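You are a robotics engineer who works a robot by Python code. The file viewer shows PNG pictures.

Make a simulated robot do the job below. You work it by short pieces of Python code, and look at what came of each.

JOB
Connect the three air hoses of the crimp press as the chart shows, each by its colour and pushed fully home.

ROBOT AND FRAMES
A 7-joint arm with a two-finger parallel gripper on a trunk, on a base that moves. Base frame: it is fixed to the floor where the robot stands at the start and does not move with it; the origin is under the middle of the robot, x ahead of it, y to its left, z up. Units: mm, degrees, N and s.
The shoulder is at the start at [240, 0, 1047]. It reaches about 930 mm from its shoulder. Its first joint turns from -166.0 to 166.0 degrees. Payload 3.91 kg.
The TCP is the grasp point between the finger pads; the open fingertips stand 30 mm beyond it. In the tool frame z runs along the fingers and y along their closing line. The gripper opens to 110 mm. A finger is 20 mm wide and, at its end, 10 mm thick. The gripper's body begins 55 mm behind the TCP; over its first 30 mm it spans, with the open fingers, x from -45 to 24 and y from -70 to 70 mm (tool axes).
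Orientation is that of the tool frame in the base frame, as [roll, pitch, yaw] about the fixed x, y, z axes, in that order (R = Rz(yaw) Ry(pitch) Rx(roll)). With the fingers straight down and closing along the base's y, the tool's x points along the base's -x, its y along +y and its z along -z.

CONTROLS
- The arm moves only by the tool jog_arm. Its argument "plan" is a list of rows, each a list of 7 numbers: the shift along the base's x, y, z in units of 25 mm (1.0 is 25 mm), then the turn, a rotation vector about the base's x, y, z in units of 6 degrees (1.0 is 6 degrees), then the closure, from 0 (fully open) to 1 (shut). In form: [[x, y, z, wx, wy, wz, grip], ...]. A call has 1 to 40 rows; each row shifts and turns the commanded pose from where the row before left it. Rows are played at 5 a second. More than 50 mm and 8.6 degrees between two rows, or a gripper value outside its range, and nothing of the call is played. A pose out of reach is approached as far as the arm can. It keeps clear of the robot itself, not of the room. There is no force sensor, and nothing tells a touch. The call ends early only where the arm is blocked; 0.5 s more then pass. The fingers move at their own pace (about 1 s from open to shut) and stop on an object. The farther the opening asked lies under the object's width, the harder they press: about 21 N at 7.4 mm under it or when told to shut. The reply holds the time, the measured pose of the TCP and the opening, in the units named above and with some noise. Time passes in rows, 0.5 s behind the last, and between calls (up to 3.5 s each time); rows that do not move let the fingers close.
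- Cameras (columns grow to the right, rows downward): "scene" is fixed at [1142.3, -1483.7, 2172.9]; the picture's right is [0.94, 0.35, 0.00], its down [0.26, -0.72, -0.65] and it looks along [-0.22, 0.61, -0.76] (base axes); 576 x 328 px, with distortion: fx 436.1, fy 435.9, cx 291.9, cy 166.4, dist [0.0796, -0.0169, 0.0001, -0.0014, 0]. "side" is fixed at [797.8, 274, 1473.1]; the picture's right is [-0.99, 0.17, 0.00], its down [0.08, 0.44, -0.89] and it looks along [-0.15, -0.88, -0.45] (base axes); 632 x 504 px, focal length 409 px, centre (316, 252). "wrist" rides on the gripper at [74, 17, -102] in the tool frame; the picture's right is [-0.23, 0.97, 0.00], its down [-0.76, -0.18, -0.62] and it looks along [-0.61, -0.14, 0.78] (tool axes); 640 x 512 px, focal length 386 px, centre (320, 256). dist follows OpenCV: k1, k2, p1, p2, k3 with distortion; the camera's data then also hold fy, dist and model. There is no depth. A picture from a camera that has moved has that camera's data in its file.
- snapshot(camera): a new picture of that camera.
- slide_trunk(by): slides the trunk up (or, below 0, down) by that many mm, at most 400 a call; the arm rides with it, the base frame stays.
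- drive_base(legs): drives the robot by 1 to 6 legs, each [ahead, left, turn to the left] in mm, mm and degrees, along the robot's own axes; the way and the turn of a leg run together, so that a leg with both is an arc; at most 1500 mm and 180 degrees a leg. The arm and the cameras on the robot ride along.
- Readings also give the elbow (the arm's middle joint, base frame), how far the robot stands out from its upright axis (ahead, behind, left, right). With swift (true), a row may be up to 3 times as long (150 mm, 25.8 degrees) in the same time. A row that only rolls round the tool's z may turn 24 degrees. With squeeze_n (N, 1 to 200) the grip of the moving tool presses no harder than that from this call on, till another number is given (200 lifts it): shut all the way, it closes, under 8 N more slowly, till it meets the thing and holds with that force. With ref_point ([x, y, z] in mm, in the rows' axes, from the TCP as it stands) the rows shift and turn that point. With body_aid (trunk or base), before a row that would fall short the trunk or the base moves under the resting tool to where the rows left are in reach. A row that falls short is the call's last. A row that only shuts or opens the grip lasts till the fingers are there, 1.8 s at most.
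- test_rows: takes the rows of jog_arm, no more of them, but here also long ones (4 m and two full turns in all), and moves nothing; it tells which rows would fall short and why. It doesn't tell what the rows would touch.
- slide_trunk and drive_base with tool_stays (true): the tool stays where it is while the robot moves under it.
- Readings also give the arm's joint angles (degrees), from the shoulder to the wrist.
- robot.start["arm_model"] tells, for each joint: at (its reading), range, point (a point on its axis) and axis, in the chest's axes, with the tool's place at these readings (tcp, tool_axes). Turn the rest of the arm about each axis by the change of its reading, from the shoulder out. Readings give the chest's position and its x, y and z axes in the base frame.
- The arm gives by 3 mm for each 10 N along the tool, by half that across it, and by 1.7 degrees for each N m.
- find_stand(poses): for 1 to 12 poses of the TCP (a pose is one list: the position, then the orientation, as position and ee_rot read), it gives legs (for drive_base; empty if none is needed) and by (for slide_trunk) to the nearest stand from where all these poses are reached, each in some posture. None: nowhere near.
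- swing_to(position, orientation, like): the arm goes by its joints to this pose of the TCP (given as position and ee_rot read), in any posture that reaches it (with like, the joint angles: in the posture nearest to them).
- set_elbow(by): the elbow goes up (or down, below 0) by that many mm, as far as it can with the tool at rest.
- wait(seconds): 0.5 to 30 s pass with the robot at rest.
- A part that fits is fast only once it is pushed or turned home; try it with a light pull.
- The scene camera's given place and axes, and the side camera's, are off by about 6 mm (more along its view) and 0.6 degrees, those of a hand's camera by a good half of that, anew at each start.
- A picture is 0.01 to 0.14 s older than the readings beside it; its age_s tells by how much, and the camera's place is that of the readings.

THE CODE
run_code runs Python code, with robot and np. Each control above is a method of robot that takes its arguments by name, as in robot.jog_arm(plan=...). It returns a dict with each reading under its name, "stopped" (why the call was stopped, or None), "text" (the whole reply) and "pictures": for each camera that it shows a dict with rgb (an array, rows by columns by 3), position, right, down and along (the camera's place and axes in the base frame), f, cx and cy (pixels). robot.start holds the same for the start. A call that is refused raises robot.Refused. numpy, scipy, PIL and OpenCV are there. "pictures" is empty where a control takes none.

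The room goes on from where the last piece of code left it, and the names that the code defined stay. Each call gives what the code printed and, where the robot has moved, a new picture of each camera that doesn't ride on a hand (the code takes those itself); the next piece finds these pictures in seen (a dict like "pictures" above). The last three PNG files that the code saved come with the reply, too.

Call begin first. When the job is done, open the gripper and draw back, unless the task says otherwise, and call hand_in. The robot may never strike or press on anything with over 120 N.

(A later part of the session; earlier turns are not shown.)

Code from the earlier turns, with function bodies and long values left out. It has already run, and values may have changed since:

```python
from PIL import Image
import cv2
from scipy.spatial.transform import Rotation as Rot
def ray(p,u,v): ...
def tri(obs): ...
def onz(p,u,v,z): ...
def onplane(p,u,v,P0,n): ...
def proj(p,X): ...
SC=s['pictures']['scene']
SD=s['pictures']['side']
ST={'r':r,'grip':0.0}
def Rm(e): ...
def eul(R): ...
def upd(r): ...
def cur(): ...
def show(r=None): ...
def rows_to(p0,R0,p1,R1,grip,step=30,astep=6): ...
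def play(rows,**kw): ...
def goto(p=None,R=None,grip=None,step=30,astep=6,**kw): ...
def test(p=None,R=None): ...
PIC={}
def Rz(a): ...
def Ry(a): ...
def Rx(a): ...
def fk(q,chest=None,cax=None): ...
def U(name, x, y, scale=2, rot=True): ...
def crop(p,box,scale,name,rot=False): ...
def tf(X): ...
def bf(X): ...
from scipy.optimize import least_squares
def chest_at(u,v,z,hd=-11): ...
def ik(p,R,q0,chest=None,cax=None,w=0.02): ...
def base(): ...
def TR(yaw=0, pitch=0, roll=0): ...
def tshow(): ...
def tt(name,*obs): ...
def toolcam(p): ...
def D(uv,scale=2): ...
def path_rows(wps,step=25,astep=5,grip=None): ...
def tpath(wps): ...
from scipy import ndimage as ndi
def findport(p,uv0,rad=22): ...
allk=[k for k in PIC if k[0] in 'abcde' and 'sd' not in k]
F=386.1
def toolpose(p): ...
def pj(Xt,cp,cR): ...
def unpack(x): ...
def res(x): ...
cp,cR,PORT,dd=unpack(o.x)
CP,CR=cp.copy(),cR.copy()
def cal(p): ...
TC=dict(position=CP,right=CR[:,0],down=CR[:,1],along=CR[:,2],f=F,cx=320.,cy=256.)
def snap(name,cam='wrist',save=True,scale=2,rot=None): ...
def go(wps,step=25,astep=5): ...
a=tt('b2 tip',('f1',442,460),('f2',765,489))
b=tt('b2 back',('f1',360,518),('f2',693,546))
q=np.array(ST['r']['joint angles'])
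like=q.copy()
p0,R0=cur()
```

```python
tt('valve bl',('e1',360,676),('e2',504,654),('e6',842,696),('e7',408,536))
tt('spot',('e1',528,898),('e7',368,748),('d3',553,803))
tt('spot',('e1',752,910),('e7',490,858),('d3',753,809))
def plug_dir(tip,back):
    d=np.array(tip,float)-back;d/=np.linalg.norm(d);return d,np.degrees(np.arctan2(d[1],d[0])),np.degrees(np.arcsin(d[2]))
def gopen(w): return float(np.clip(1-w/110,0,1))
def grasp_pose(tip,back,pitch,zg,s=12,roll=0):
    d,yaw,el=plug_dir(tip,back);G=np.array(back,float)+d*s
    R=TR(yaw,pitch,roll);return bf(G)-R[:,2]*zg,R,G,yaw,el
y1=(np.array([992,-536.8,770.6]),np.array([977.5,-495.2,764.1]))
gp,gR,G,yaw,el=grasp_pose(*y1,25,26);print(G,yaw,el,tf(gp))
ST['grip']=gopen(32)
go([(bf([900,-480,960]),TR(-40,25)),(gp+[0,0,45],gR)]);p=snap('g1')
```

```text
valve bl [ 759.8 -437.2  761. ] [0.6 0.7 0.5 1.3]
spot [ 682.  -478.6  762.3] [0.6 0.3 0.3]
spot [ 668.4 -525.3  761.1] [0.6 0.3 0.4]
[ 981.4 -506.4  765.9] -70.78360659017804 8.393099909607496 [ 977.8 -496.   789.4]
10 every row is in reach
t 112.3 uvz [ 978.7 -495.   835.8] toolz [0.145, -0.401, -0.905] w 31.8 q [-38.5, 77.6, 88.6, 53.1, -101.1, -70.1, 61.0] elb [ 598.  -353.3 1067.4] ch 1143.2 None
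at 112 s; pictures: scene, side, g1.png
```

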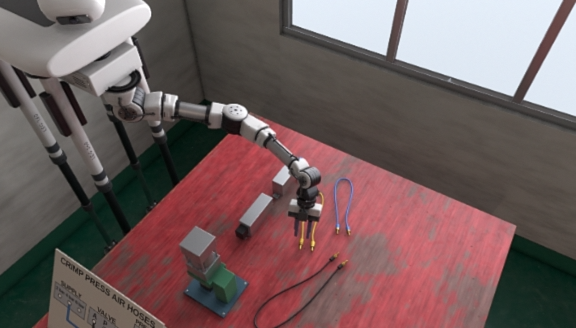

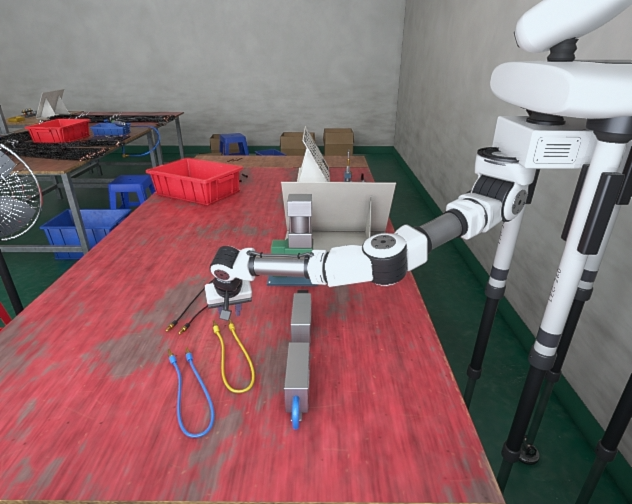

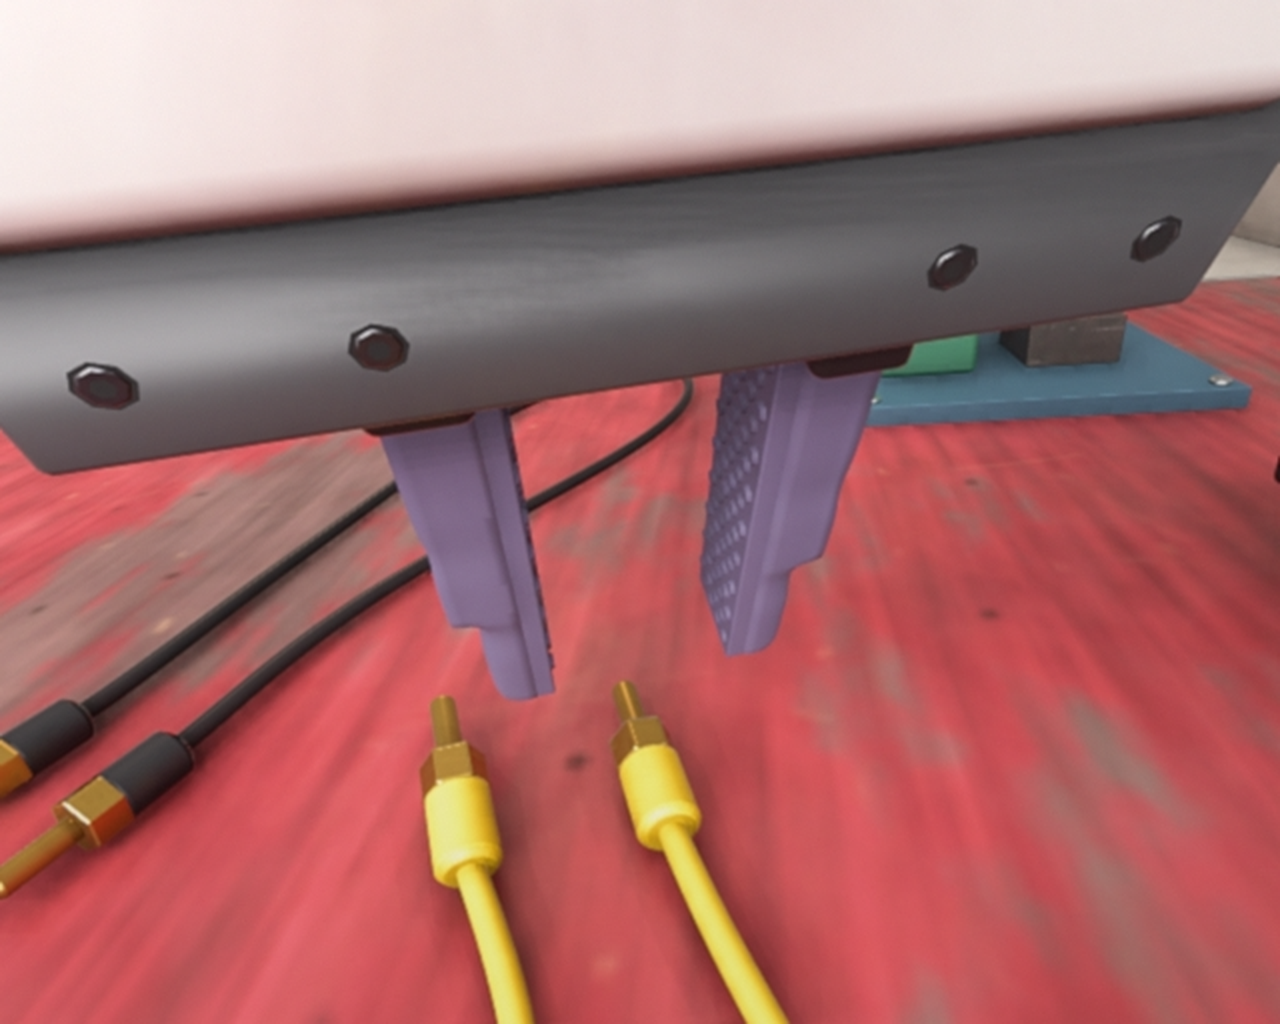

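```python
ZT=761.3
DIM=dict(L=44.,ls=18.,lh=26.,rs=7.,rt=3.)
def projN(p,X):
    X=X-p['position'];z=X@p['along'];return np.c_[p['cx']+p['f']*(X@p['right'])/z,p['cy']+p['f']*(X@p['down'])/z]
def cyl(B,d,prof,n=36):
    a=np.cross(d,[0.1,0.3,1]);a/=np.linalg.norm(a);b=np.cross(d,a);t=np.linspace(0,2*np.pi,n,endpoint=False)
    return np.vstack([B+d*s_+r_*(np.outer(np.cos(t),a)+np.outer(np.sin(t),b)) for s_,r_ in prof])
def parts(B,d,D_):
    return dict(sleeve=cyl(B,d,[(0,D_['rs']-1),(0.4,D_['rs']-.3),(1.2,D_['rs']),(D_['ls'],D_['rs'])]),hex=cyl(B,d,[(D_['ls'],7.6),(D_['lh'],7.6)]),stem=cyl(B,d,[(D_['lh'],D_['rt']),(D_['L']-.7,D_['rt']),(D_['L'],D_['rt']-.7)]))
def fill(uv,box,K=6):
    x0,y0,x1,y1=box;m=np.zeros(((y1-y0)*K,(x1-x0)*K),np.uint8)
    h=cv2.convexHull((((uv-[x0,y0])*K-0.5)*16).astype(np.int32));cv2.fillConvexPoly(m,h,255,cv2.LINE_AA,4);return m
def down(m,K=6): return cv2.resize(m.astype(np.float32)/255,None,fx=1/K,fy=1/K,interpolation=cv2.INTER_AREA)
def prob(rgb,col):
    f=rgb.astype(np.float32);R_,G_,B_=f[...,0],f[...,1],f[...,2];S=f.sum(2)+20
    pr=np.clip(((G_-B_)/S-0.0)/0.14,0,1)
    if col=='blue': pr=np.maximum(pr,np.clip(((B_-R_)/S+0.2)/0.4,0,1)*(np.clip(((G_-R_)/S+0.25)/0.25,0,1)))
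    if col=='black': pr=np.maximum(pr,np.clip((0.25-(R_-G_)/S)/0.2,0,1)*np.clip((150-R_)/40,0,1))
    return pr
def overlay(p,B,d,name,D_=None,K=9,pad=22,extra=[],ret=False):
    P_=parts(np.array(B,float),d,D_ or DIM);uv={k:projN(p,v) for k,v in P_.items()};al=np.vstack(list(uv.values())+[projN(p,e) for e in extra])
    x0,y0=np.maximum(al.min(0).astype(int)-pad,0);x1,y1=np.minimum(al.max(0).astype(int)+pad,[640,512])
    im=cv2.resize(p['rgb'][y0:y1,x0:x1],None,fx=K,fy=K,interpolation=cv2.INTER_CUBIC)
    for k,v in uv.items():
        h=cv2.convexHull((((v-[x0,y0])*K-.5)*16).astype(np.int32));cv2.polylines(im,[h],True,(0,255,0) if k!='hex' else (0,255,255),1,cv2.LINE_AA,4)
    for e in extra:
        v=projN(p,e);cv2.polylines(im,[(((v-[x0,y0])*K-.5)*16).astype(np.int32)],True,(255,255,255),1,cv2.LINE_AA,4)
    im=np.ascontiguousarray(np.rot90(im,2))
    if ret: return im
    Image.fromarray(im).save(name+'.png')
def hcat(ims,name):
    H=max(i.shape[0] for i in ims);Image.fromarray(np.hstack([np.pad(i,((0,H-i.shape[0]),(0,6),(0,0))) for i in ims])).save(name+'.png')
def dirv(yaw,el): y,e=np.radians([yaw,el]);return np.array([np.cos(e)*np.cos(y),np.cos(e)*np.sin(y),np.sin(e)])
def setup(p,B,d,col,occ=[],D_=None):
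    P_=parts(B,d,D_ or DIM);al=projN(p,np.vstack(list(P_.values())))
    x0,y0=np.maximum(al.min(0).astype(int)-9,0);x1,y1=np.minimum(al.max(0).astype(int)+9,[640,512]);box=(x0,y0,x1,y1)
    W_=1-down(fill(projN(p,cyl(B,d,[(-25,7),(0,4.2)])),box))
    hx=down(fill(projN(p,cyl(B,d,[(DIM['ls']-1,8.8),(DIM['lh']+.5,8.8)])),box));W_=W_*(1-hx)
    for o_ in occ: W_=W_*(1-down(fill(projN(p,o_),box)))
    return box,W_,prob(p['rgb'][y0:y1,x0:x1],col)
def silres(p,S_,B,d,D_):
    box,W_,pr=S_;P_=parts(B,d,D_);m=np.maximum(fill(projN(p,P_['sleeve']),box),fill(projN(p,P_['stem']),box))
    return ((cv2.GaussianBlur(down(m),(0,0),0.7)-pr)*W_).ravel()
def lsq(f,x0,h,it=12):
    x=np.array(x0,float);h=np.array(h,float);r0=f(x);lam=1e-3
    for _ in range(it):
        J=np.array([(f(x+e*h)-f(x-e*h))/2 for e in np.eye(len(x))]).T;A=J.T@J
        for _ in range(6):
            dx=-np.linalg.solve(A+lam*np.diag(np.diag(A))+1e-9*np.eye(len(x)),J.T@r0)*h;r1=f(x+dx)
            if r1@r1<r0@r0: x=x+dx;r0=r1;lam/=3;break
            lam*=8
        else: break
    return x,r0@r0
def fitplug(views,tip,back,col,dims=False,shift=True):
    d,yaw,el=plug_dir(tip,back);x=np.r_[back,yaw,el,DIM['L'],DIM['rs'],DIM['rt'],np.zeros(2*len(views))]
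    for rep in range(2):
        def cam(i,x):
            p=dict(PIC[views[i]]);p['position']=p['position']+p['right']*x[8+2*i]+p['down']*x[9+2*i];return p
        SS=[setup(cam(i,x),bf(x[:3]),bf(dirv(*x[3:5])),col) for i in range(len(views))];D0=np.array([DIM['L'],DIM['rs'],DIM['rt']])
        def f(x):
            D_=dict(DIM,L=x[5],rs=x[6],rt=x[7])
            return np.concatenate([silres(cam(i,x),SS[i],bf(x[:3]),bf(dirv(*x[3:5])),D_) for i in range(len(views))]+[x[8:]/0.8,(x[5:8]-D0)*(0.1 if dims else 30)])
        x,c=lsq(f,x,[.2]*3+[.5,.5,.2,.1,.1]+[.2]*(2*len(views)))
    D_=dict(DIM,L=x[5],rs=x[6],rt=x[7]);print('fit',np.round(x,2).tolist(),c)
    hcat([overlay(cam(i,x),bf(x[:3]),bf(dirv(*x[3:5])),'',D_,K=6,pad=12,ret=True) for i in range(len(views))],'fit')
    return x[:3]+dirv(*x[3:5])*x[5],x[:3]
a=tt('y1 tip',('f1',812,679),('f2',1231,714),('g1',625,688));b=tt('y1 back',('f1',693,735),('f2',1127,770),('g1',673,830))
y1=fitplug(['f1','f2','g1'],a,b,'yellow',dims=True);print(y1)
```

```text
y1 tip [ 993.2 -537.5  769.1] [0.3 0.6 0.4]
y1 back [ 977.2 -495.3  765.4] [0.2 1.1 1.3]
fit [977.45, -496.02, 765.58, -68.93, 4.57, 44.18, 7.57, 3.03, -0.7, 0.18, 0.18, 0.63, -0.9, -0.36] 30.61621699660167
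(array([ 993.3, -537.1,  769.1]), array([ 977.4, -496. ,  765.6]))
at 112 s; pictures: fit.png
```

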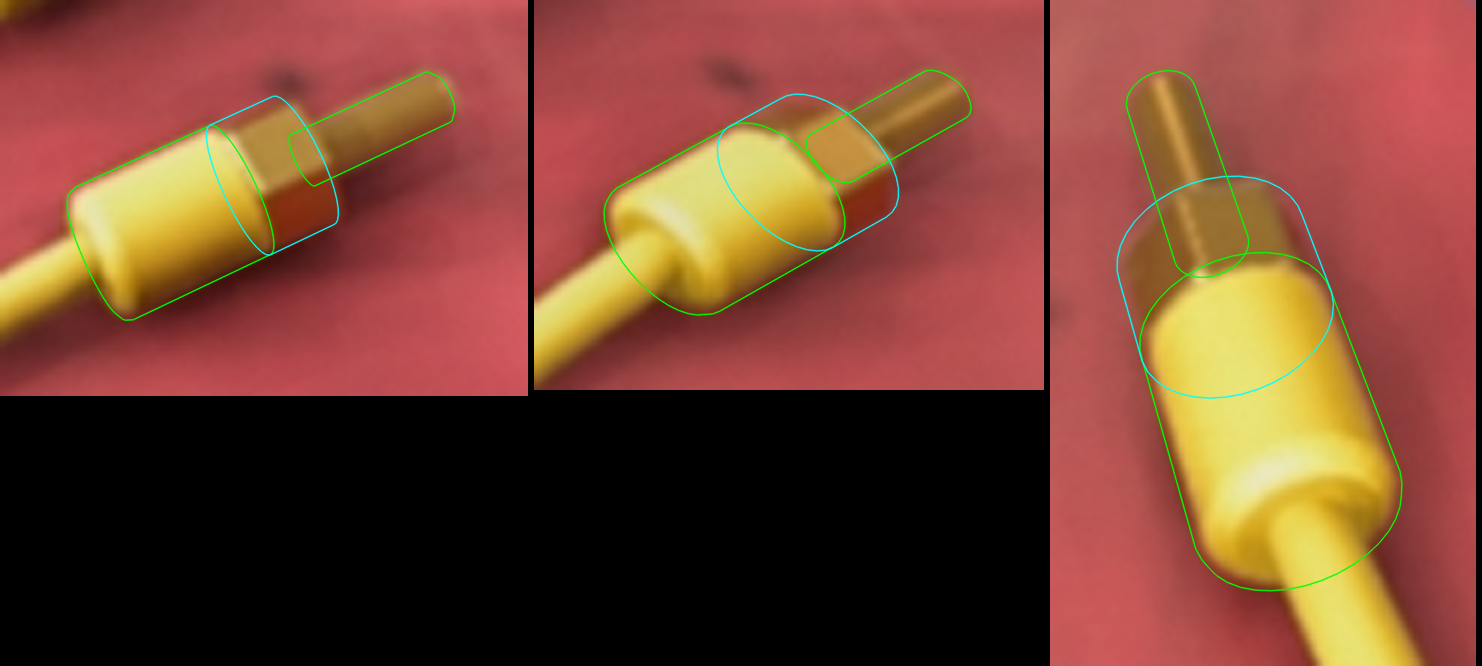

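```python
def prob(rgb,col):
    f=rgb.astype(np.float32);R_,G_,B_=f[...,0],f[...,1],f[...,2]
    def nm(I,bg,floor): return np.clip((I-bg)/np.maximum(ndi.maximum_filter(I,5)-bg,floor),0,1)
    pr=nm(G_-B_,-2,28)
    if col=='blue': pr=np.maximum(pr,nm(np.minimum(B_-R_,(G_-R_)*1.6),-60,120))
    if col=='black': pr=np.maximum(pr,np.clip((0.25-(R_-G_)/(f.sum(2)+20))/0.2,0,1)*np.clip((130-R_)/40,0,1))
    return pr
def meas(n=4):
    P_=[cur()[0]];Q=[cur()[1]]
    for i in range(n-1):
        upd(robot.wait(seconds=0.5));a,b=cur();P_.append(a);Q.append(b)
    p=np.mean(P_,0);R=Rot.from_matrix(Q).mean().as_matrix()
    ST['r']=dict(ST['r'],position=list(p),ee_rot=list(eul(R)));return p,R
def rel(d,step=2,rv=None,**kw):
    d=bf(d);rv=np.zeros(3) if rv is None else bf(rv)
    n=int(max(1,np.ceil(np.linalg.norm(d)/step),np.ceil(np.linalg.norm(rv)/2)))
    return play([[*(d/n/25),*(rv/n/6),ST['grip']] for _ in range(n)],**kw)
y1=fitplug(['f1','f2','g1'],*y1,'yellow',dims=True);print(y1)
gp,gR,G,yaw,el=grasp_pose(*y1,25,26,s=11);print(G,yaw,el,tf(gp))
goto(gp+[0,0,20],gR,step=8);meas();goto(gp+[0,0,7],gR,step=4);print(tf(meas()[0]))
for i in range(5):
    rel([0,0,-2]);p_,R_=meas(4);print(tf(p_),np.round(tf(R_[:,2]),3).tolist())
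    if tf(p_)[2]<789.5: break
p=snap('g2')
```

```text
fit [977.6, -495.84, 766.16, -69.0, 3.79, 44.21, 6.89, 2.79, -0.47, 0.06, 0.35, 0.6, -0.73, -0.22] 130.97369000797406
(array([ 993.4, -537. ,  769.1]), array([ 977.6, -495.8,  766.2]))
[ 981.5 -506.1  766.9] -69.00441281711836 3.787926503498458 [ 977.6 -495.8  790.4]
[ 977.4 -496.8  796.6]
[ 978.2 -496.6  794.3] [0.146, -0.393, -0.908]
[ 979.1 -495.3  792.5] [0.146, -0.392, -0.908]
[ 977.9 -496.9  790.2] [0.146, -0.393, -0.908]
[ 978.  -496.9  790.2] [0.149, -0.394, -0.907]
[ 978.1 -496.7  790.1] [0.152, -0.395, -0.906]
at 128 s; pictures: scene, side, fit.png, g2.png
```

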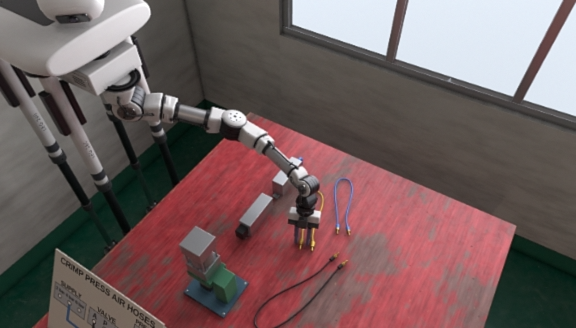

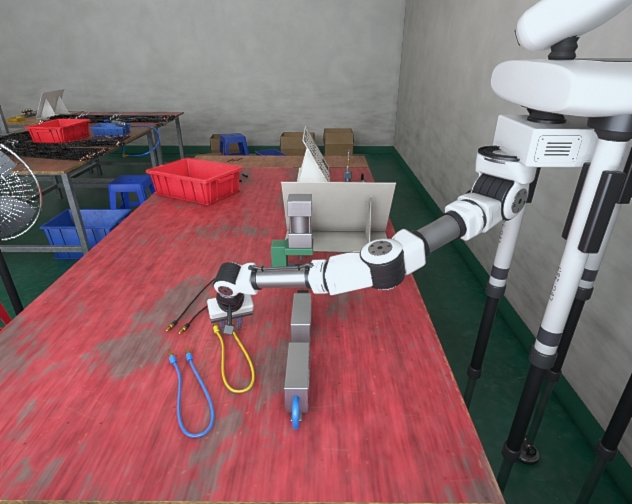

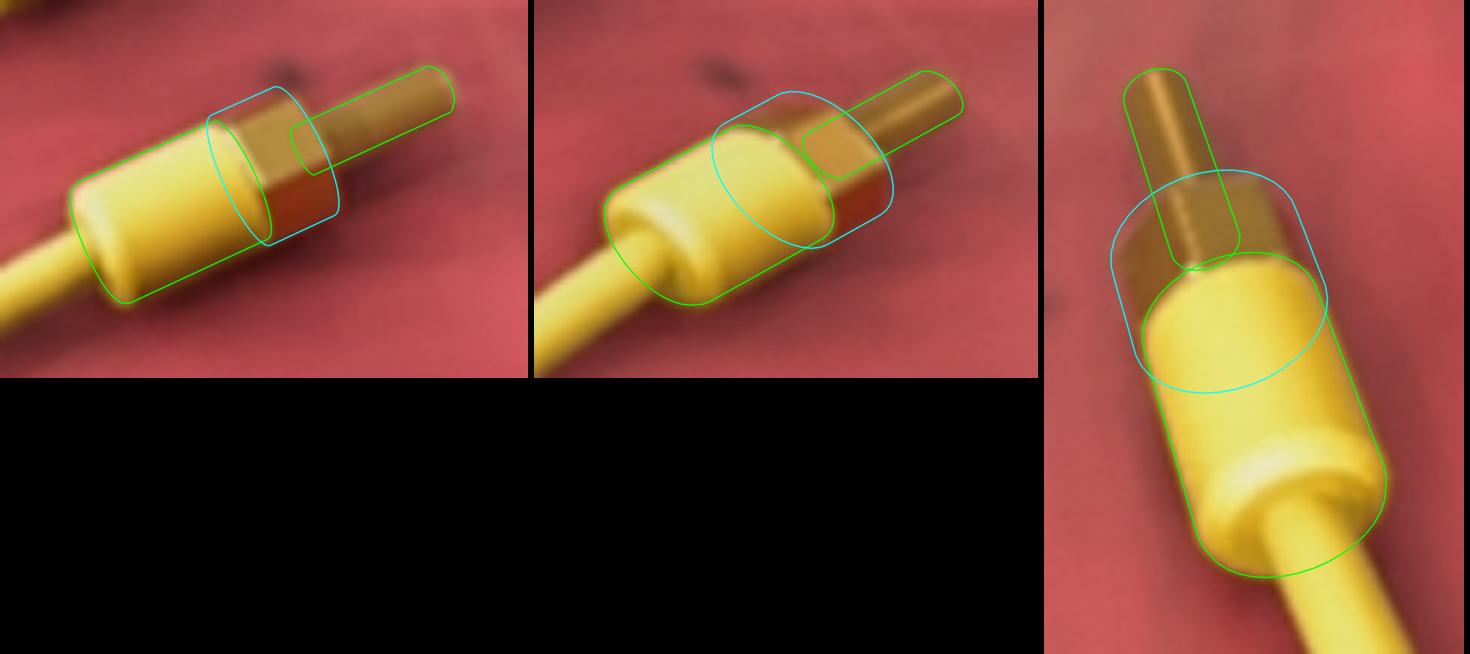

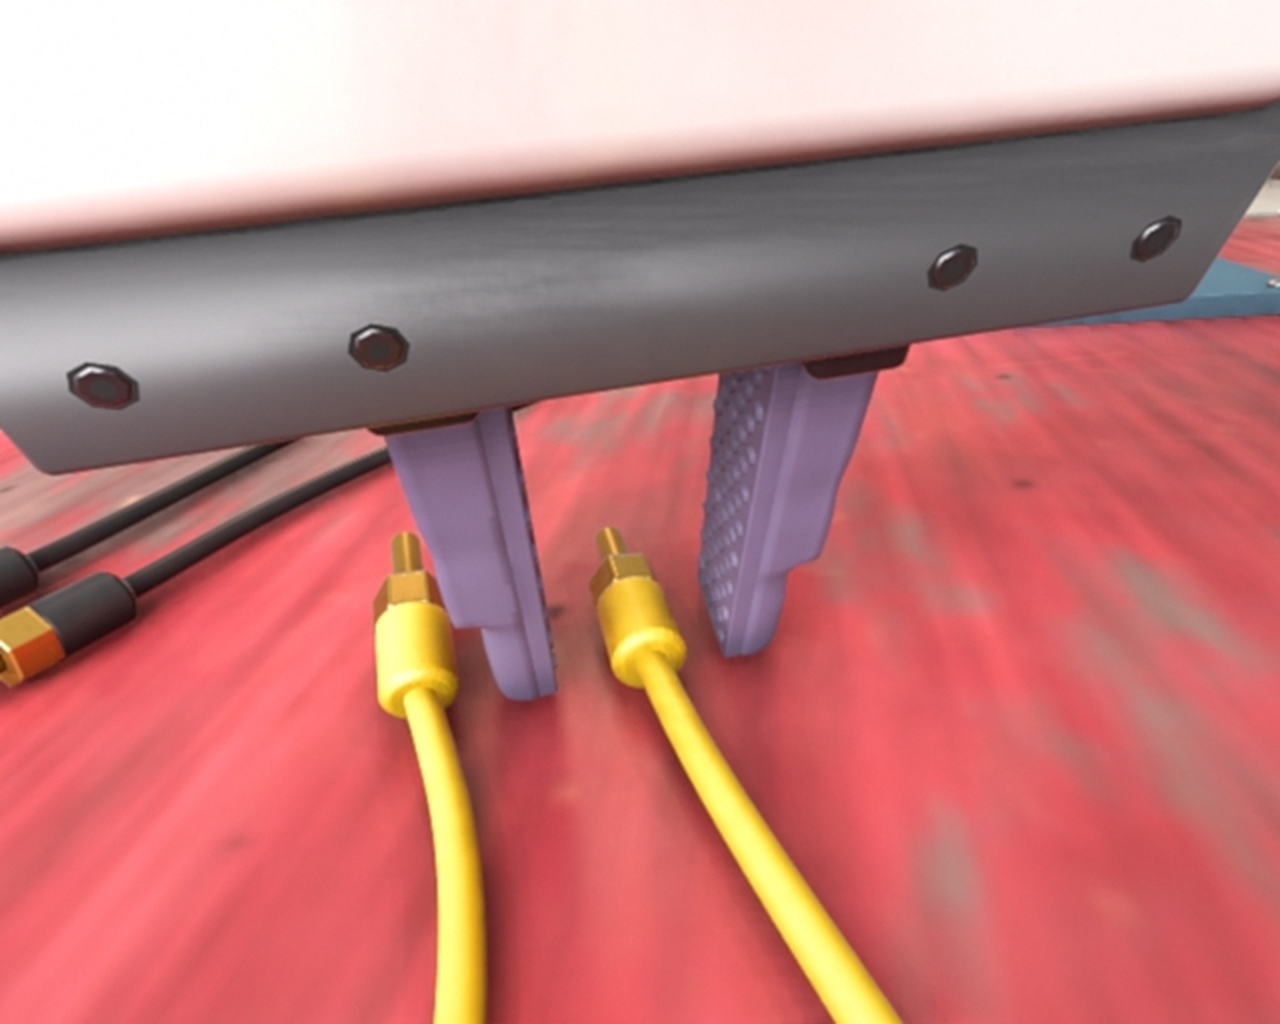

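```python
ZT=759.3
DIM.update(L=44.2,rs=6.9,rt=2.85)
rel([0,0,4.5]);print(tf(meas(5)[0]))
```

```text
[ 978.2 -496.1  791.9]
at 131 s; pictures: scene, side
```

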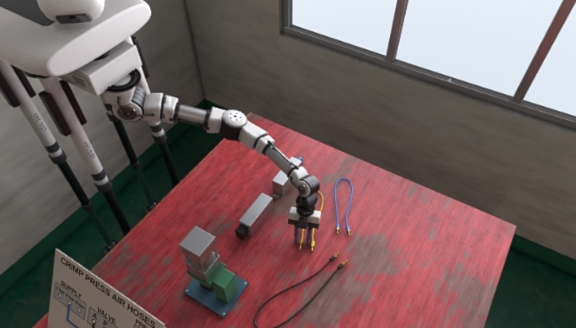

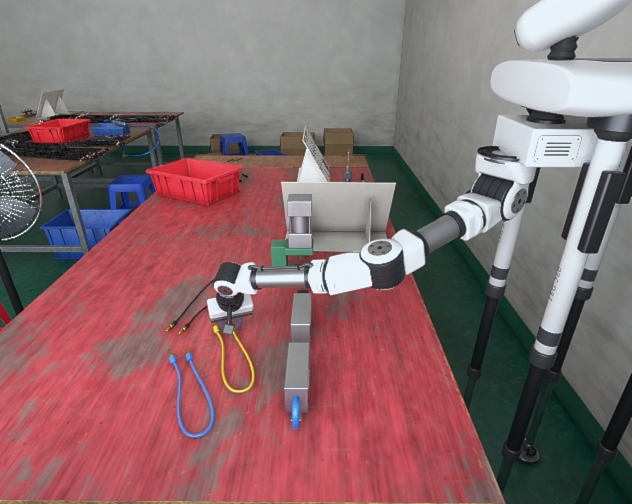

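```python
def setgrip(g,n=1,**kw):
    ST['grip']=g; return play([[0,0,0,0,0,0,g]]*n,**kw)
rel([0,0,-1.0]);print(tf(meas(3)[0]))
setgrip(gopen(18));setgrip(1.0);pg,Rg=meas(4);tshow()
p=snap('g3',save=False)
rel([0,0,40],step=5);meas(3);tshow()
p=snap('g4')
def intool(tipback,p,R): return [R.T@(bf(x)-p) for x in tipback]
tb=intool(y1,pg,Rg);print(tb)
a=[]
for k in ('g3','g4'):
    c=dict(TC,rgb=PIC[k]['rgb']);d=(tb[0]-tb[1])/np.linalg.norm(tb[0]-tb[1]);a.append(overlay(c,tb[1],d,'',ret=True))
hcat(a,'fit')
```

```text
[ 978.8 -497.3  790.4]
t 135.8 uvz [ 979.2 -496.9  790.8] toolz [0.152, -0.393, -0.907] w 13.7 q [-36.5, 74.0, 89.6, 49.1, -99.7, -66.8, 61.8] elb [ 596.1 -364.7 1046.8] ch 1147.0 None
t 138.8 uvz [ 978.3 -497.   831.2] toolz [0.153, -0.392, -0.907] w 13.7 q [-38.6, 76.5, 88.0, 53.6, -99.2, -69.5, 58.6] elb [ 594.  -353.9 1063.3] ch 1147.0 None
[array([-29.4,  -1.2,  37.6]), array([11.8, -1.1, 21.7])]
at 139 s; pictures: scene, side, g4.png, fit.png
```

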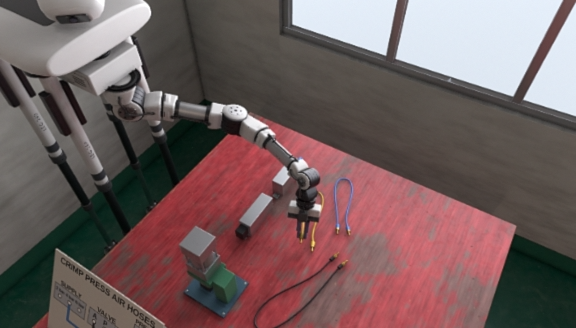

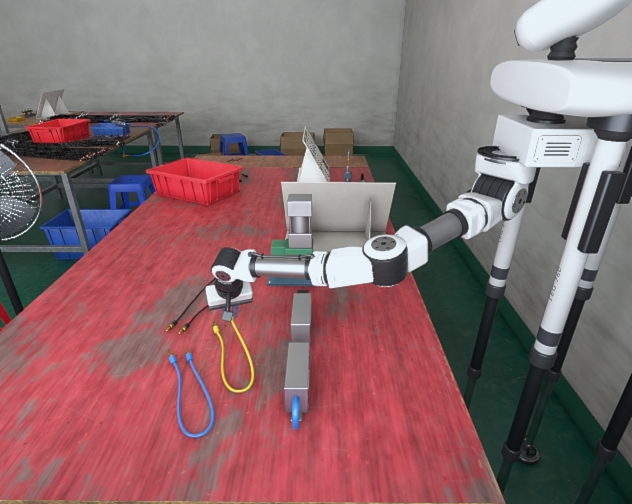

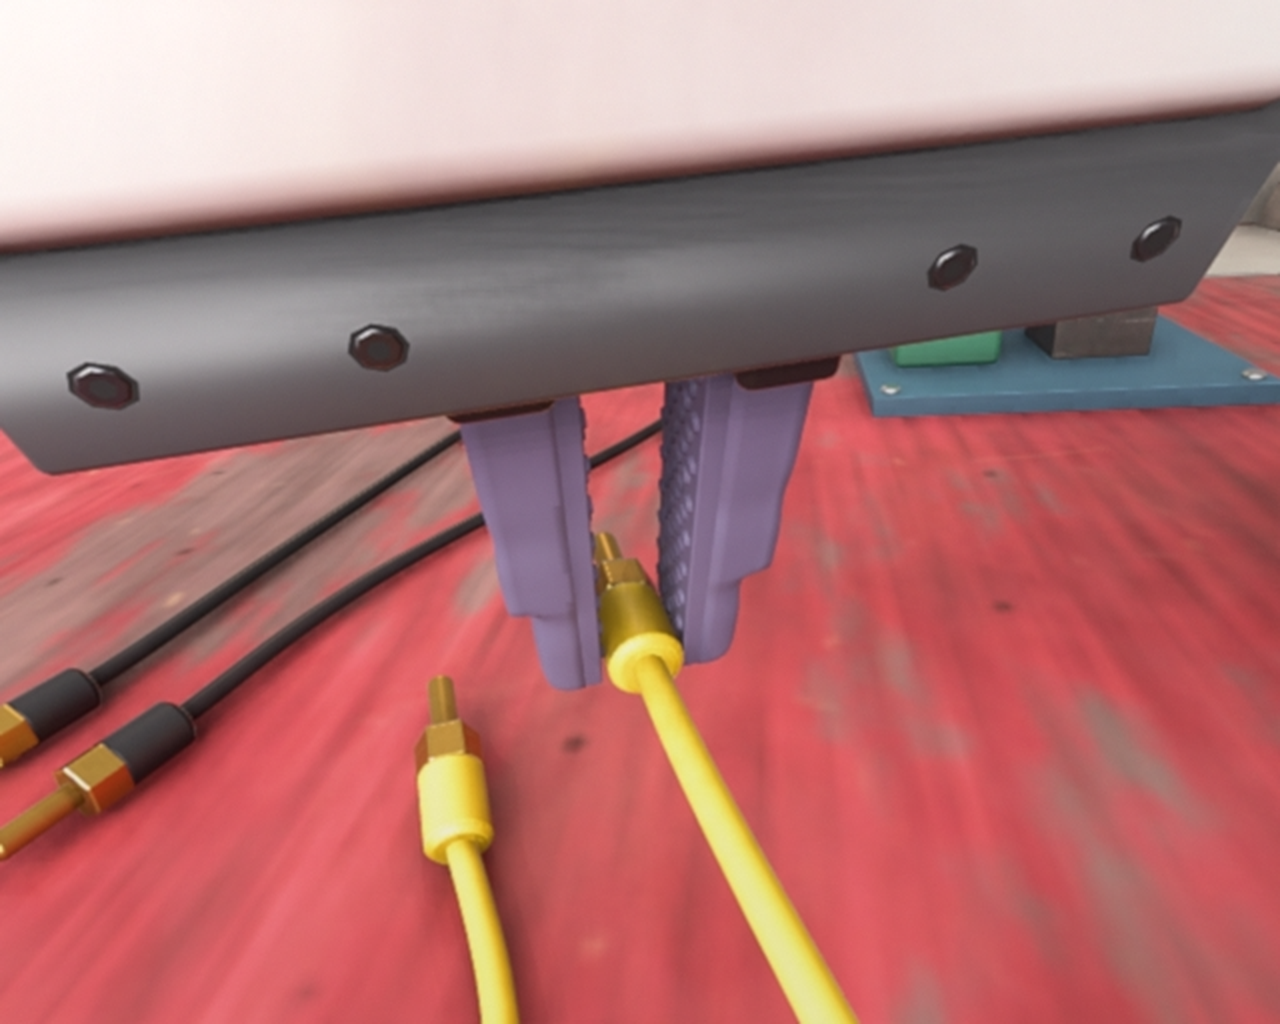

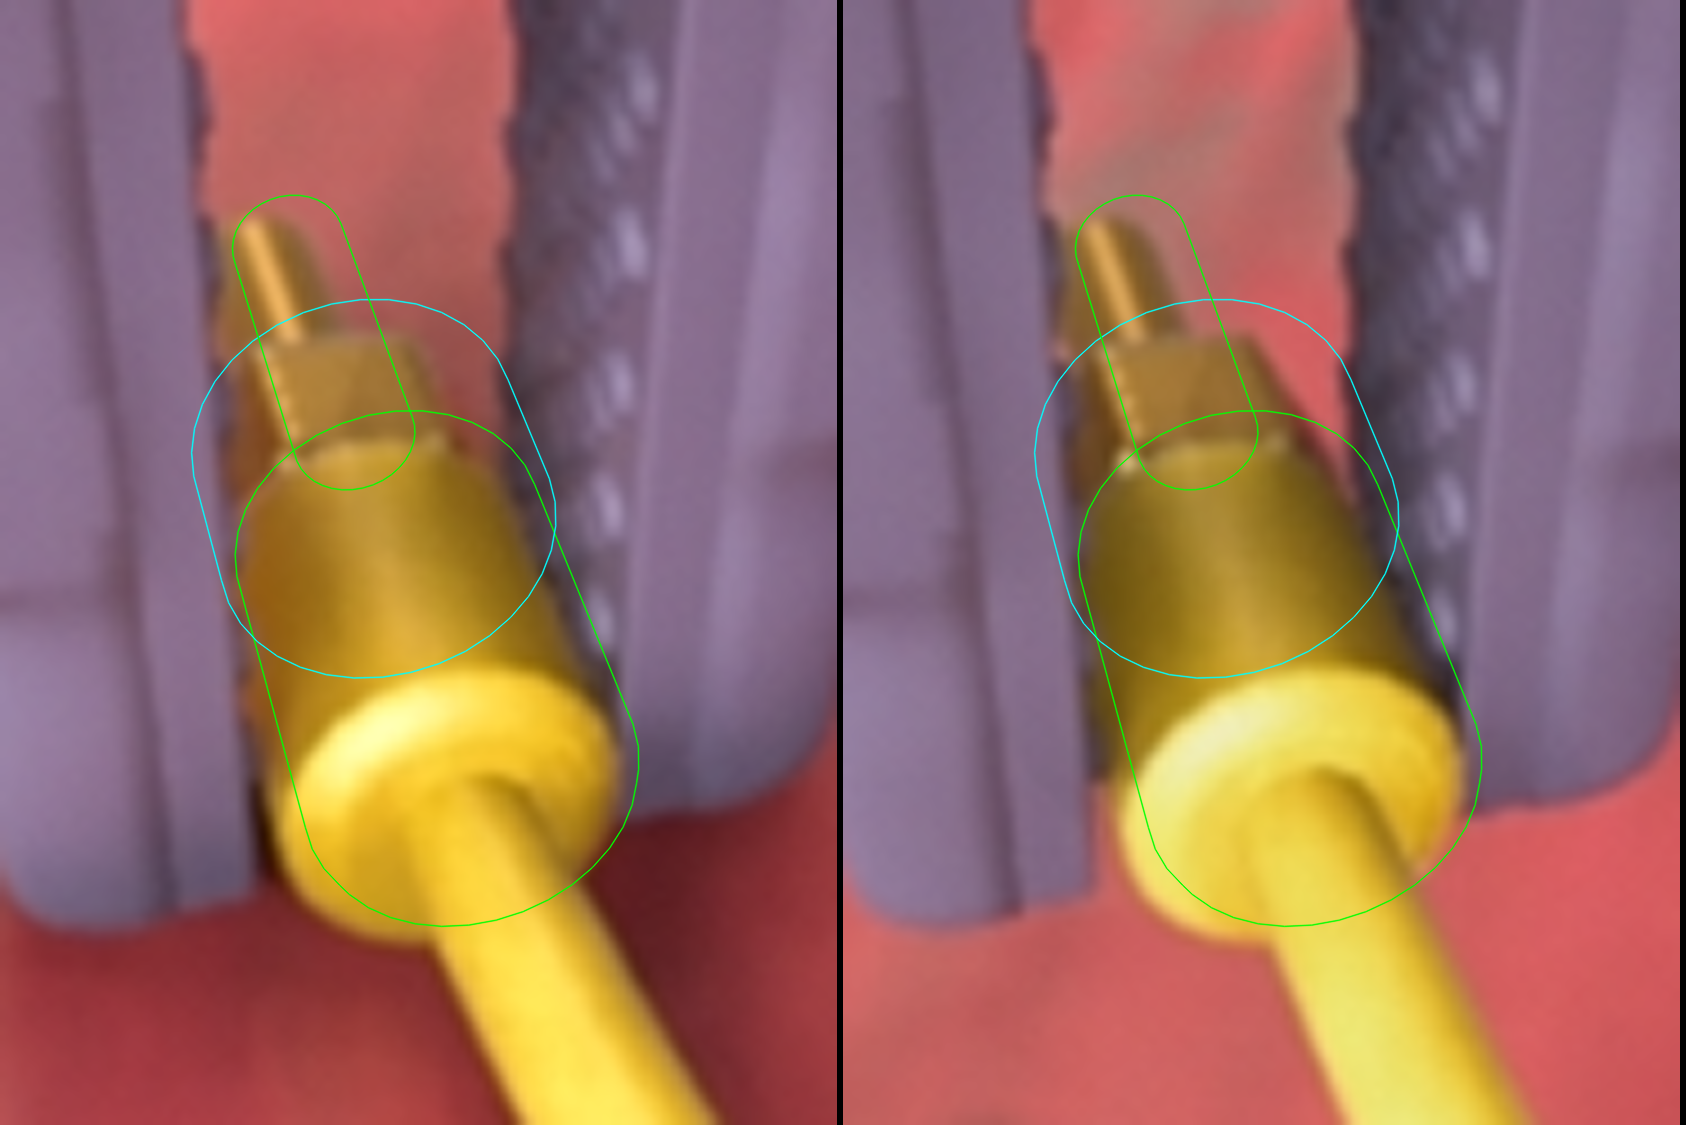

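```python
def boxpts(x,y,z): return np.array([[a,b,c] for a in x for b in y for c in z],float)
def fithand(k,tb,col,w=13.7,name='fit'):
    c=dict(TC,rgb=PIC[k]['rgb']);d,yaw,el=plug_dir(*tb);yaw%=360;B0=np.array(tb[1]);rayd=(B0-CP)/np.linalg.norm(B0-CP)
    x=np.r_[B0[0],0,B0[2],180,el];occ=[boxpts([-10,10],[w/2-.3,w/2+10],[-50,30.5])]
    for rep in range(3):
        S_=setup(c,x[:3],dirv(*x[3:5]),col,occ)
        f=lambda x: np.r_[silres(c,S_,x[:3],dirv(*x[3:5]),DIM),(x[:3]-B0)@rayd*3,(x[3]-180)*0.7]
        x,cst=lsq(f,x,[.15,.15,.15,.4,.4])
    d=dirv(*x[3:5]);print('hand',np.round(x,2).tolist(),'tip',np.round(x[:3]+d*DIM['L'],2).tolist(),round(cst,1))
    if name: overlay(c,x[:3],d,name)
    return [x[:3]+d*DIM['L'],x[:3]]
H=fithand('g4',tb,'yellow')
go([(bf([950,-470,950]),TR(-60,25)),(bf([930,-420,1100]),TR(-45,25))],step=15)
```

```text
hand [12.19, 0.08, 22.06, 179.16, 21.74] tip [-28.86, 0.69, 38.43] 38.4
7 every row is in reach
t 143.3 uvz [ 931.6 -422.2 1099.3] toolz [0.294, -0.306, -0.906] w 13.7 q [-55.2, 98.4, 79.5, 73.6, -106.2, -79.7, 25.0] elb [ 530.1 -271.9 1206.1] ch 1146.4 None
at 143 s; pictures: scene, side, fit.png
```

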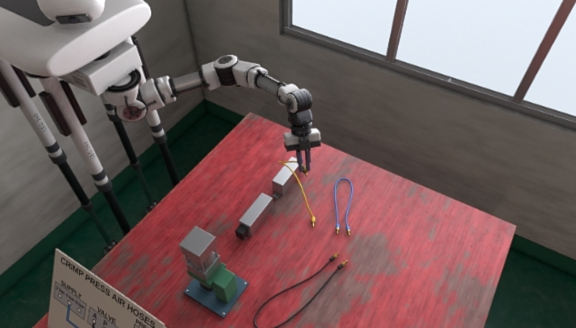

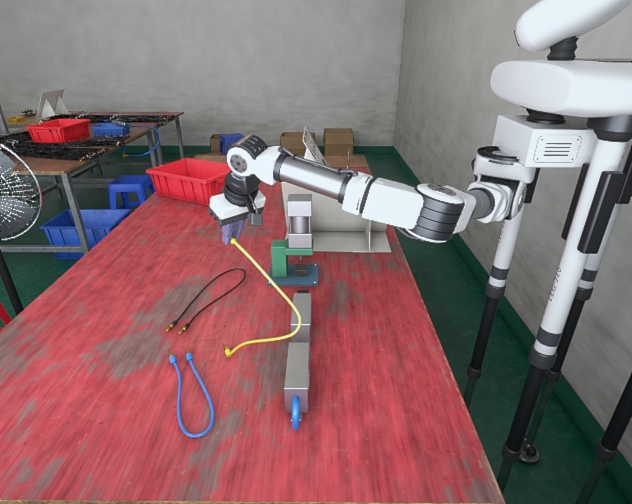

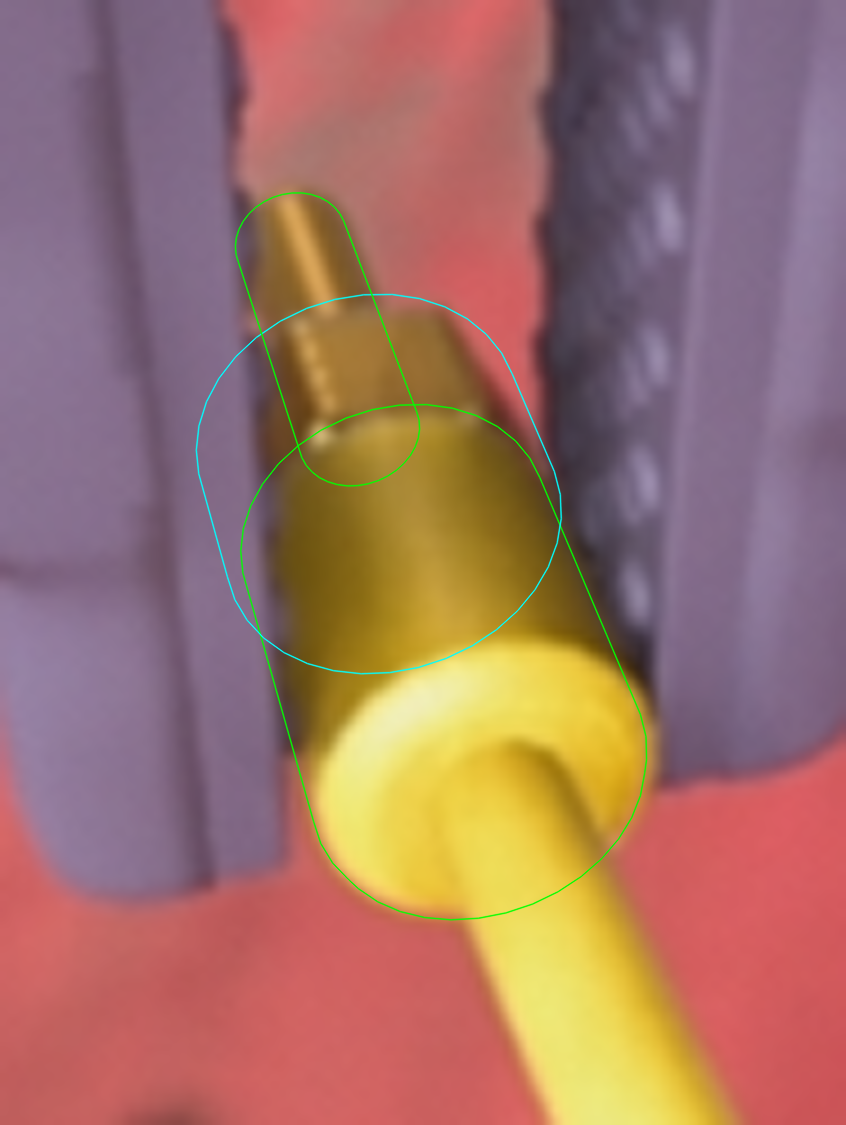

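```python
go([(bf([900,-420,1290]),TR(-25,30))],step=15)
upd(robot.wait(seconds=1.0))
p=snap('g5',scale=1)
```

```text
5 every row is in reach
t 146.3 uvz [ 898.1 -417.9 1288.7] toolz [0.455, -0.208, -0.866] w 13.7 q [-57.3, 110.6, 65.3, 72.5, -105.0, -88.5, 1.7] elb [ 502.7 -284.9 1286.2] ch 1146.1 None
at 148 s; pictures: scene, side, g5.png
```

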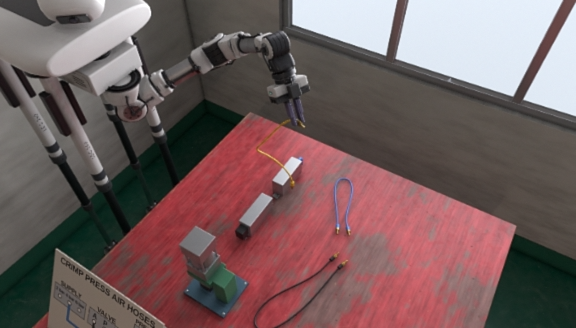

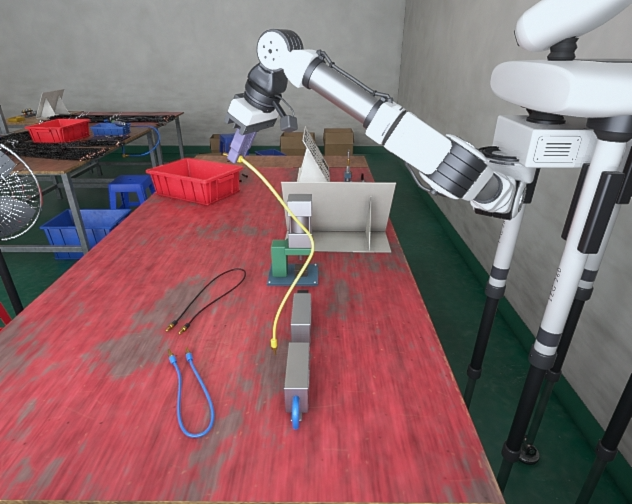

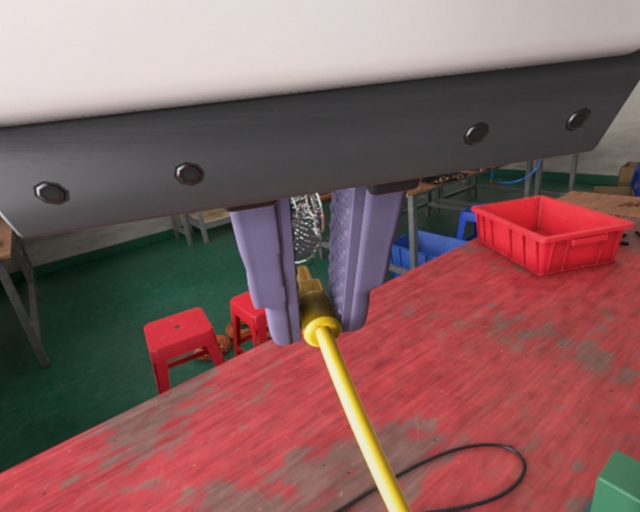

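```python
LM=[ # table xyz, scene(3x), side(2x) in the start pictures
([993.4,-537,769],(902,747),(461,642)),([1033,-522,777],(937,753),(429,642)),([1076.6,-409.4,773],(1012,702),(375,696)),([1116.7,-395.4,777],(1048,706),(340,698)),
([1116.2,-473,768],(1016,756),(359,668)),([1153,-484,769],(1043,779),(331,663)),
([682.8,-395.6,1025],(749,430),(684,532)),([662.4,-808,1024],(490,668),(688,410)),
([703,-811.3,761],None,(657,550)),([539,-380,760],None,(795,722)),
([751.3,-746.1,770.3],None,(631,565)),([751.7,-867.6,771.5],(561,878),(630,532)),
([809.5,-584,831],(751,678),(587,587)),([759.5,-437,831],(789,579),(621,647)),([808,-437,831],(818,594),(582,648)),([760.5,-584,831],(718,660),(622,586))]
def refine(p,obs):
    def mk(x):
        q=dict(p);Rr=Rot.from_rotvec(x[3:],degrees=True).as_matrix();q['position']=p['position']+x[:3]
        for k in('right','down','along'): q[k]=Rr@p[k]
        return q
    f=lambda x: np.r_[np.concatenate([(proj(mk(x),bf(X))-uv)/0.7 for X,uv in obs]),x[:3]/7,x[3:]/0.6]
    o=least_squares(f,np.zeros(6),loss='soft_l1');print(o.x,o.fun[:-6]*0.7);q=mk(o.x);return {k:v for k,v in q.items() if k!='rgb'}
SCc=refine(SC,[(X,np.array(a)/3) for X,a,b in LM if a]);SDc=refine(SD,[(X,np.array(b)/2) for X,a,b in LM if b])
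def fx(a,b,name=''):
    X,e=tri([(SCc,*a),(SDc,*b)]);print(name,tf(X),e);return tf(X)
fx((293,185),(274,346),'plug2');fx((258,151),(313,247),'bend');fx((302,124),(241,158),'plug1')
```

```text
[ -4.5   6.5 -12.1   0.5   0.3   1.1] [-0.1  0.4 -0.2 -0.6  0.4 -0.3 -0.   0.1  0.3  0.4 -0.9 -0.1 -1.1 -0.   0.5  0.1  0.6 -3.4 -0.   0.3 -0.7 -0.2  0.2  0.2  0.   0.2]
[ 1.3  1.7 -4.6 -0.2 -0.  -0.5] [-1.  -0.9 -0.3 -0.1 -0.1 -0.  -0.1  1.2  0.6  0.1  2.5 -0.3  0.5 -0.3 -0.9 -0.9  0.7  0.5 -0.6  0.3 -0.5  0.3  0.4 -1.   0.5 -0.1 -0.6  0.6  0.1 -0.  -0.1
  0.5]
plug2 [ 841.2 -344.9  835.3] [1.1 1.1]
bend [ 750.6 -430.  1055.1] [0.2 0.2]
plug1 [ 908.2 -420.1 1260.8] [10. 10.]
at 148 s; pictures: none, as the robot has not moved
```

```python
go([(bf([890,-420,1345]),TR(-15,30)),(bf([760,-450,1345]),TR(0,30))],step=12)
upd(robot.wait(seconds=1.0))
sd=snap('s1','side',save=False);sd.update(SDc)
p0,R0=cur()
def drawtool(pic,p0,R0,name,K=8,half=55):
    c=proj(pic,p0-R0[:,2]*60).astype(int);x0,y0=np.maximum(c-half,0)
    im=cv2.resize(pic['rgb'][y0:c[1]+half,x0:c[0]+half],None,fx=K,fy=K,interpolation=cv2.INTER_CUBIC)
    for poly in ([(-45,70,-55),(24,70,-55),(24,70,-85),(-45,70,-85)],[(-10,7,-55),(10,7,-55),(10,7,30),(-10,7,30)]):
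        uv=np.array([proj(pic,p0+R0@np.array(x)) for x in poly]);cv2.polylines(im,[((uv-[x0,y0])*K).astype(np.int32)],True,(0,255,0),1)
    Image.fromarray(im).save(name+'.png')
drawtool(sd,p0,R0,'z')
```

```text
5 every row is in reach
t 152.7 uvz [ 758.3 -451.1 1346.6] toolz [0.498, -0.0, -0.867] w 13.7 q [-69.1, 113.9, 49.6, 96.9, -102.5, -100.5, -39.2] elb [ 434.9 -256.7 1313.4] ch 1146.6 None
at 154 s; pictures: scene, side, z.png
```

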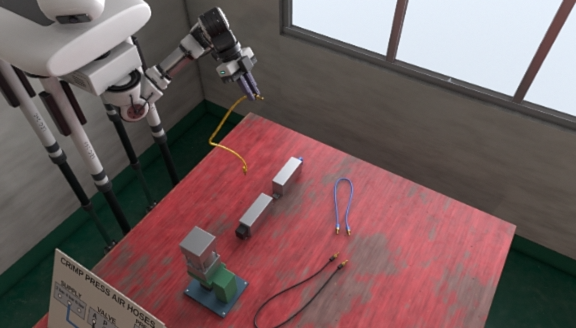

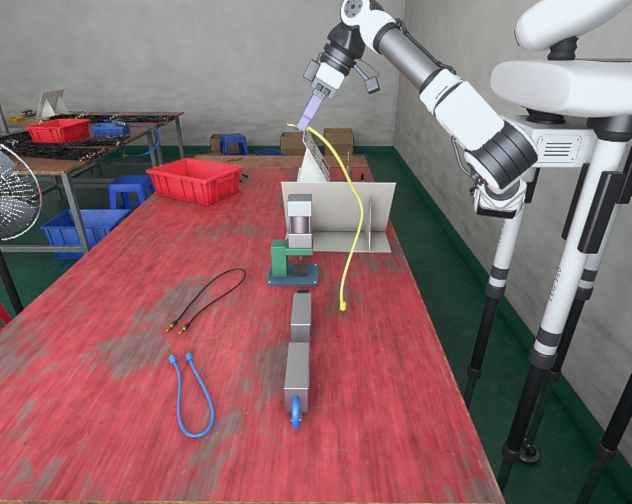

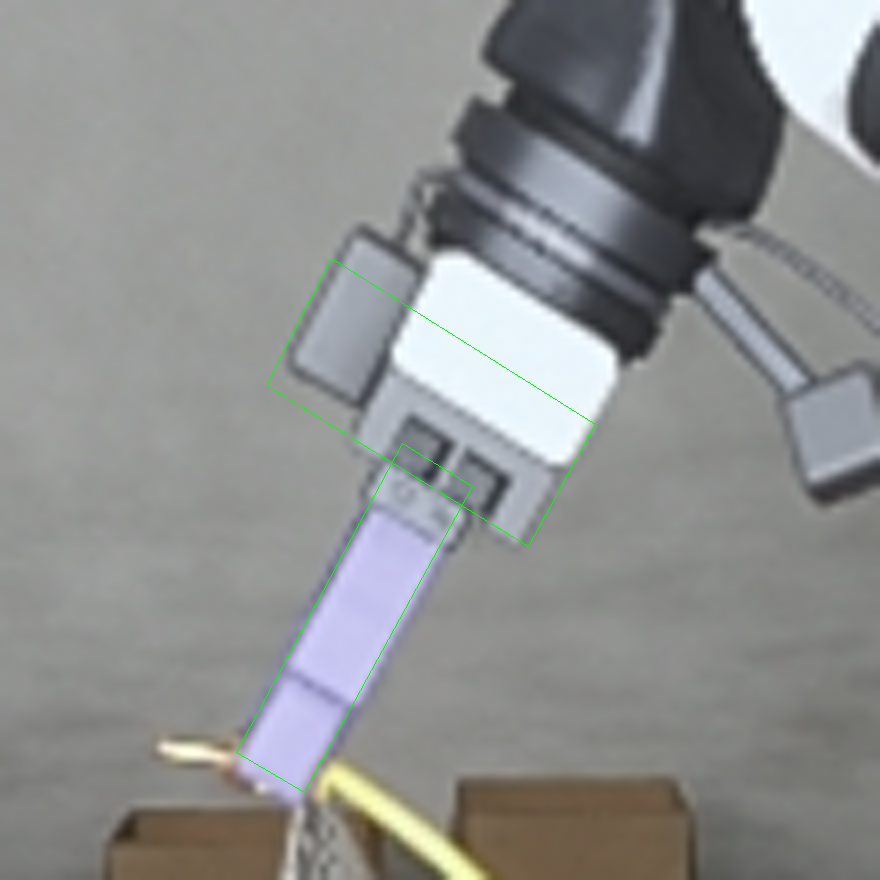

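```python
a=fx((246,171),(343,309),'plug2');print(a-tf(cur()[0]))
off=a-tf(cur()[0])
tgt=np.array([680,-590,790])-off;print(tgt)
go([(bf([tgt[0],tgt[1],1345]),TR(0,28)),(bf(tgt),TR(0,28))],step=10)
go([(bf([tgt[0]-30,tgt[1]-30,tgt[2]-120]),TR(0,25))],step=10)
```

```text
plug2 [ 676.2 -419.9  890.5] [0.5 0.5]
[ -83.3   30.1 -457. ]
[ 763.3 -620.1 1247. ]
7 every row is in reach
t 162.4 uvz [ 764.6 -620.8 1246.1] toolz [0.476, -0.002, -0.88] w 13.9 q [-49.9, 111.0, 59.4, 110.5, -95.0, -98.0, -65.2] elb [ 535.2 -311.6 1291.6] ch 1148.1 None
3 every row is in reach
t 166.0 uvz [ 732.5 -649.  1128. ] toolz [0.418, 0.001, -0.909] w 13.9 q [-48.8, 104.7, 69.6, 124.0, -89.5, -93.0, -77.4] elb [ 547.8 -307.1 1250.2] ch 1148.5 None
at 166 s; pictures: scene, side
```

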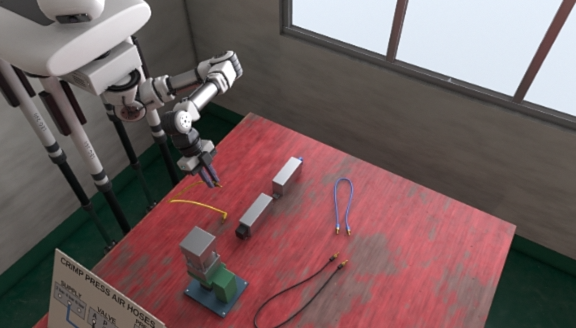

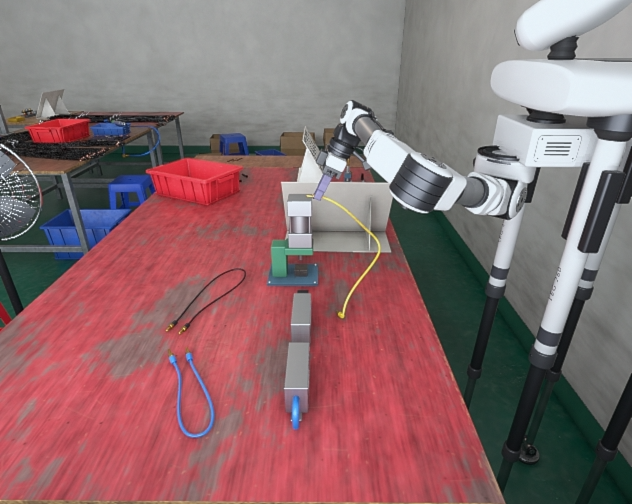

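```python
go([(bf([690,-690,1000]),TR(0,23))],step=10)
p=snap('g6');H=fithand('g6',H,'yellow')
```

```text
4 every row is in reach
t 170.0 uvz [ 689.8 -689.8 1001.7] toolz [0.396, -0.006, -0.918] w 13.9 q [-42.8, 98.5, 86.1, 134.2, -75.5, -87.4, -92.5] elb [ 583.4 -325.2 1204.9] ch 1148.2 None
hand [12.28, 0.25, 22.15, 179.8, 20.92] tip [-29.01, 0.4, 37.93] 37.0
at 171 s; pictures: scene, side, g6.png, fit.png
```

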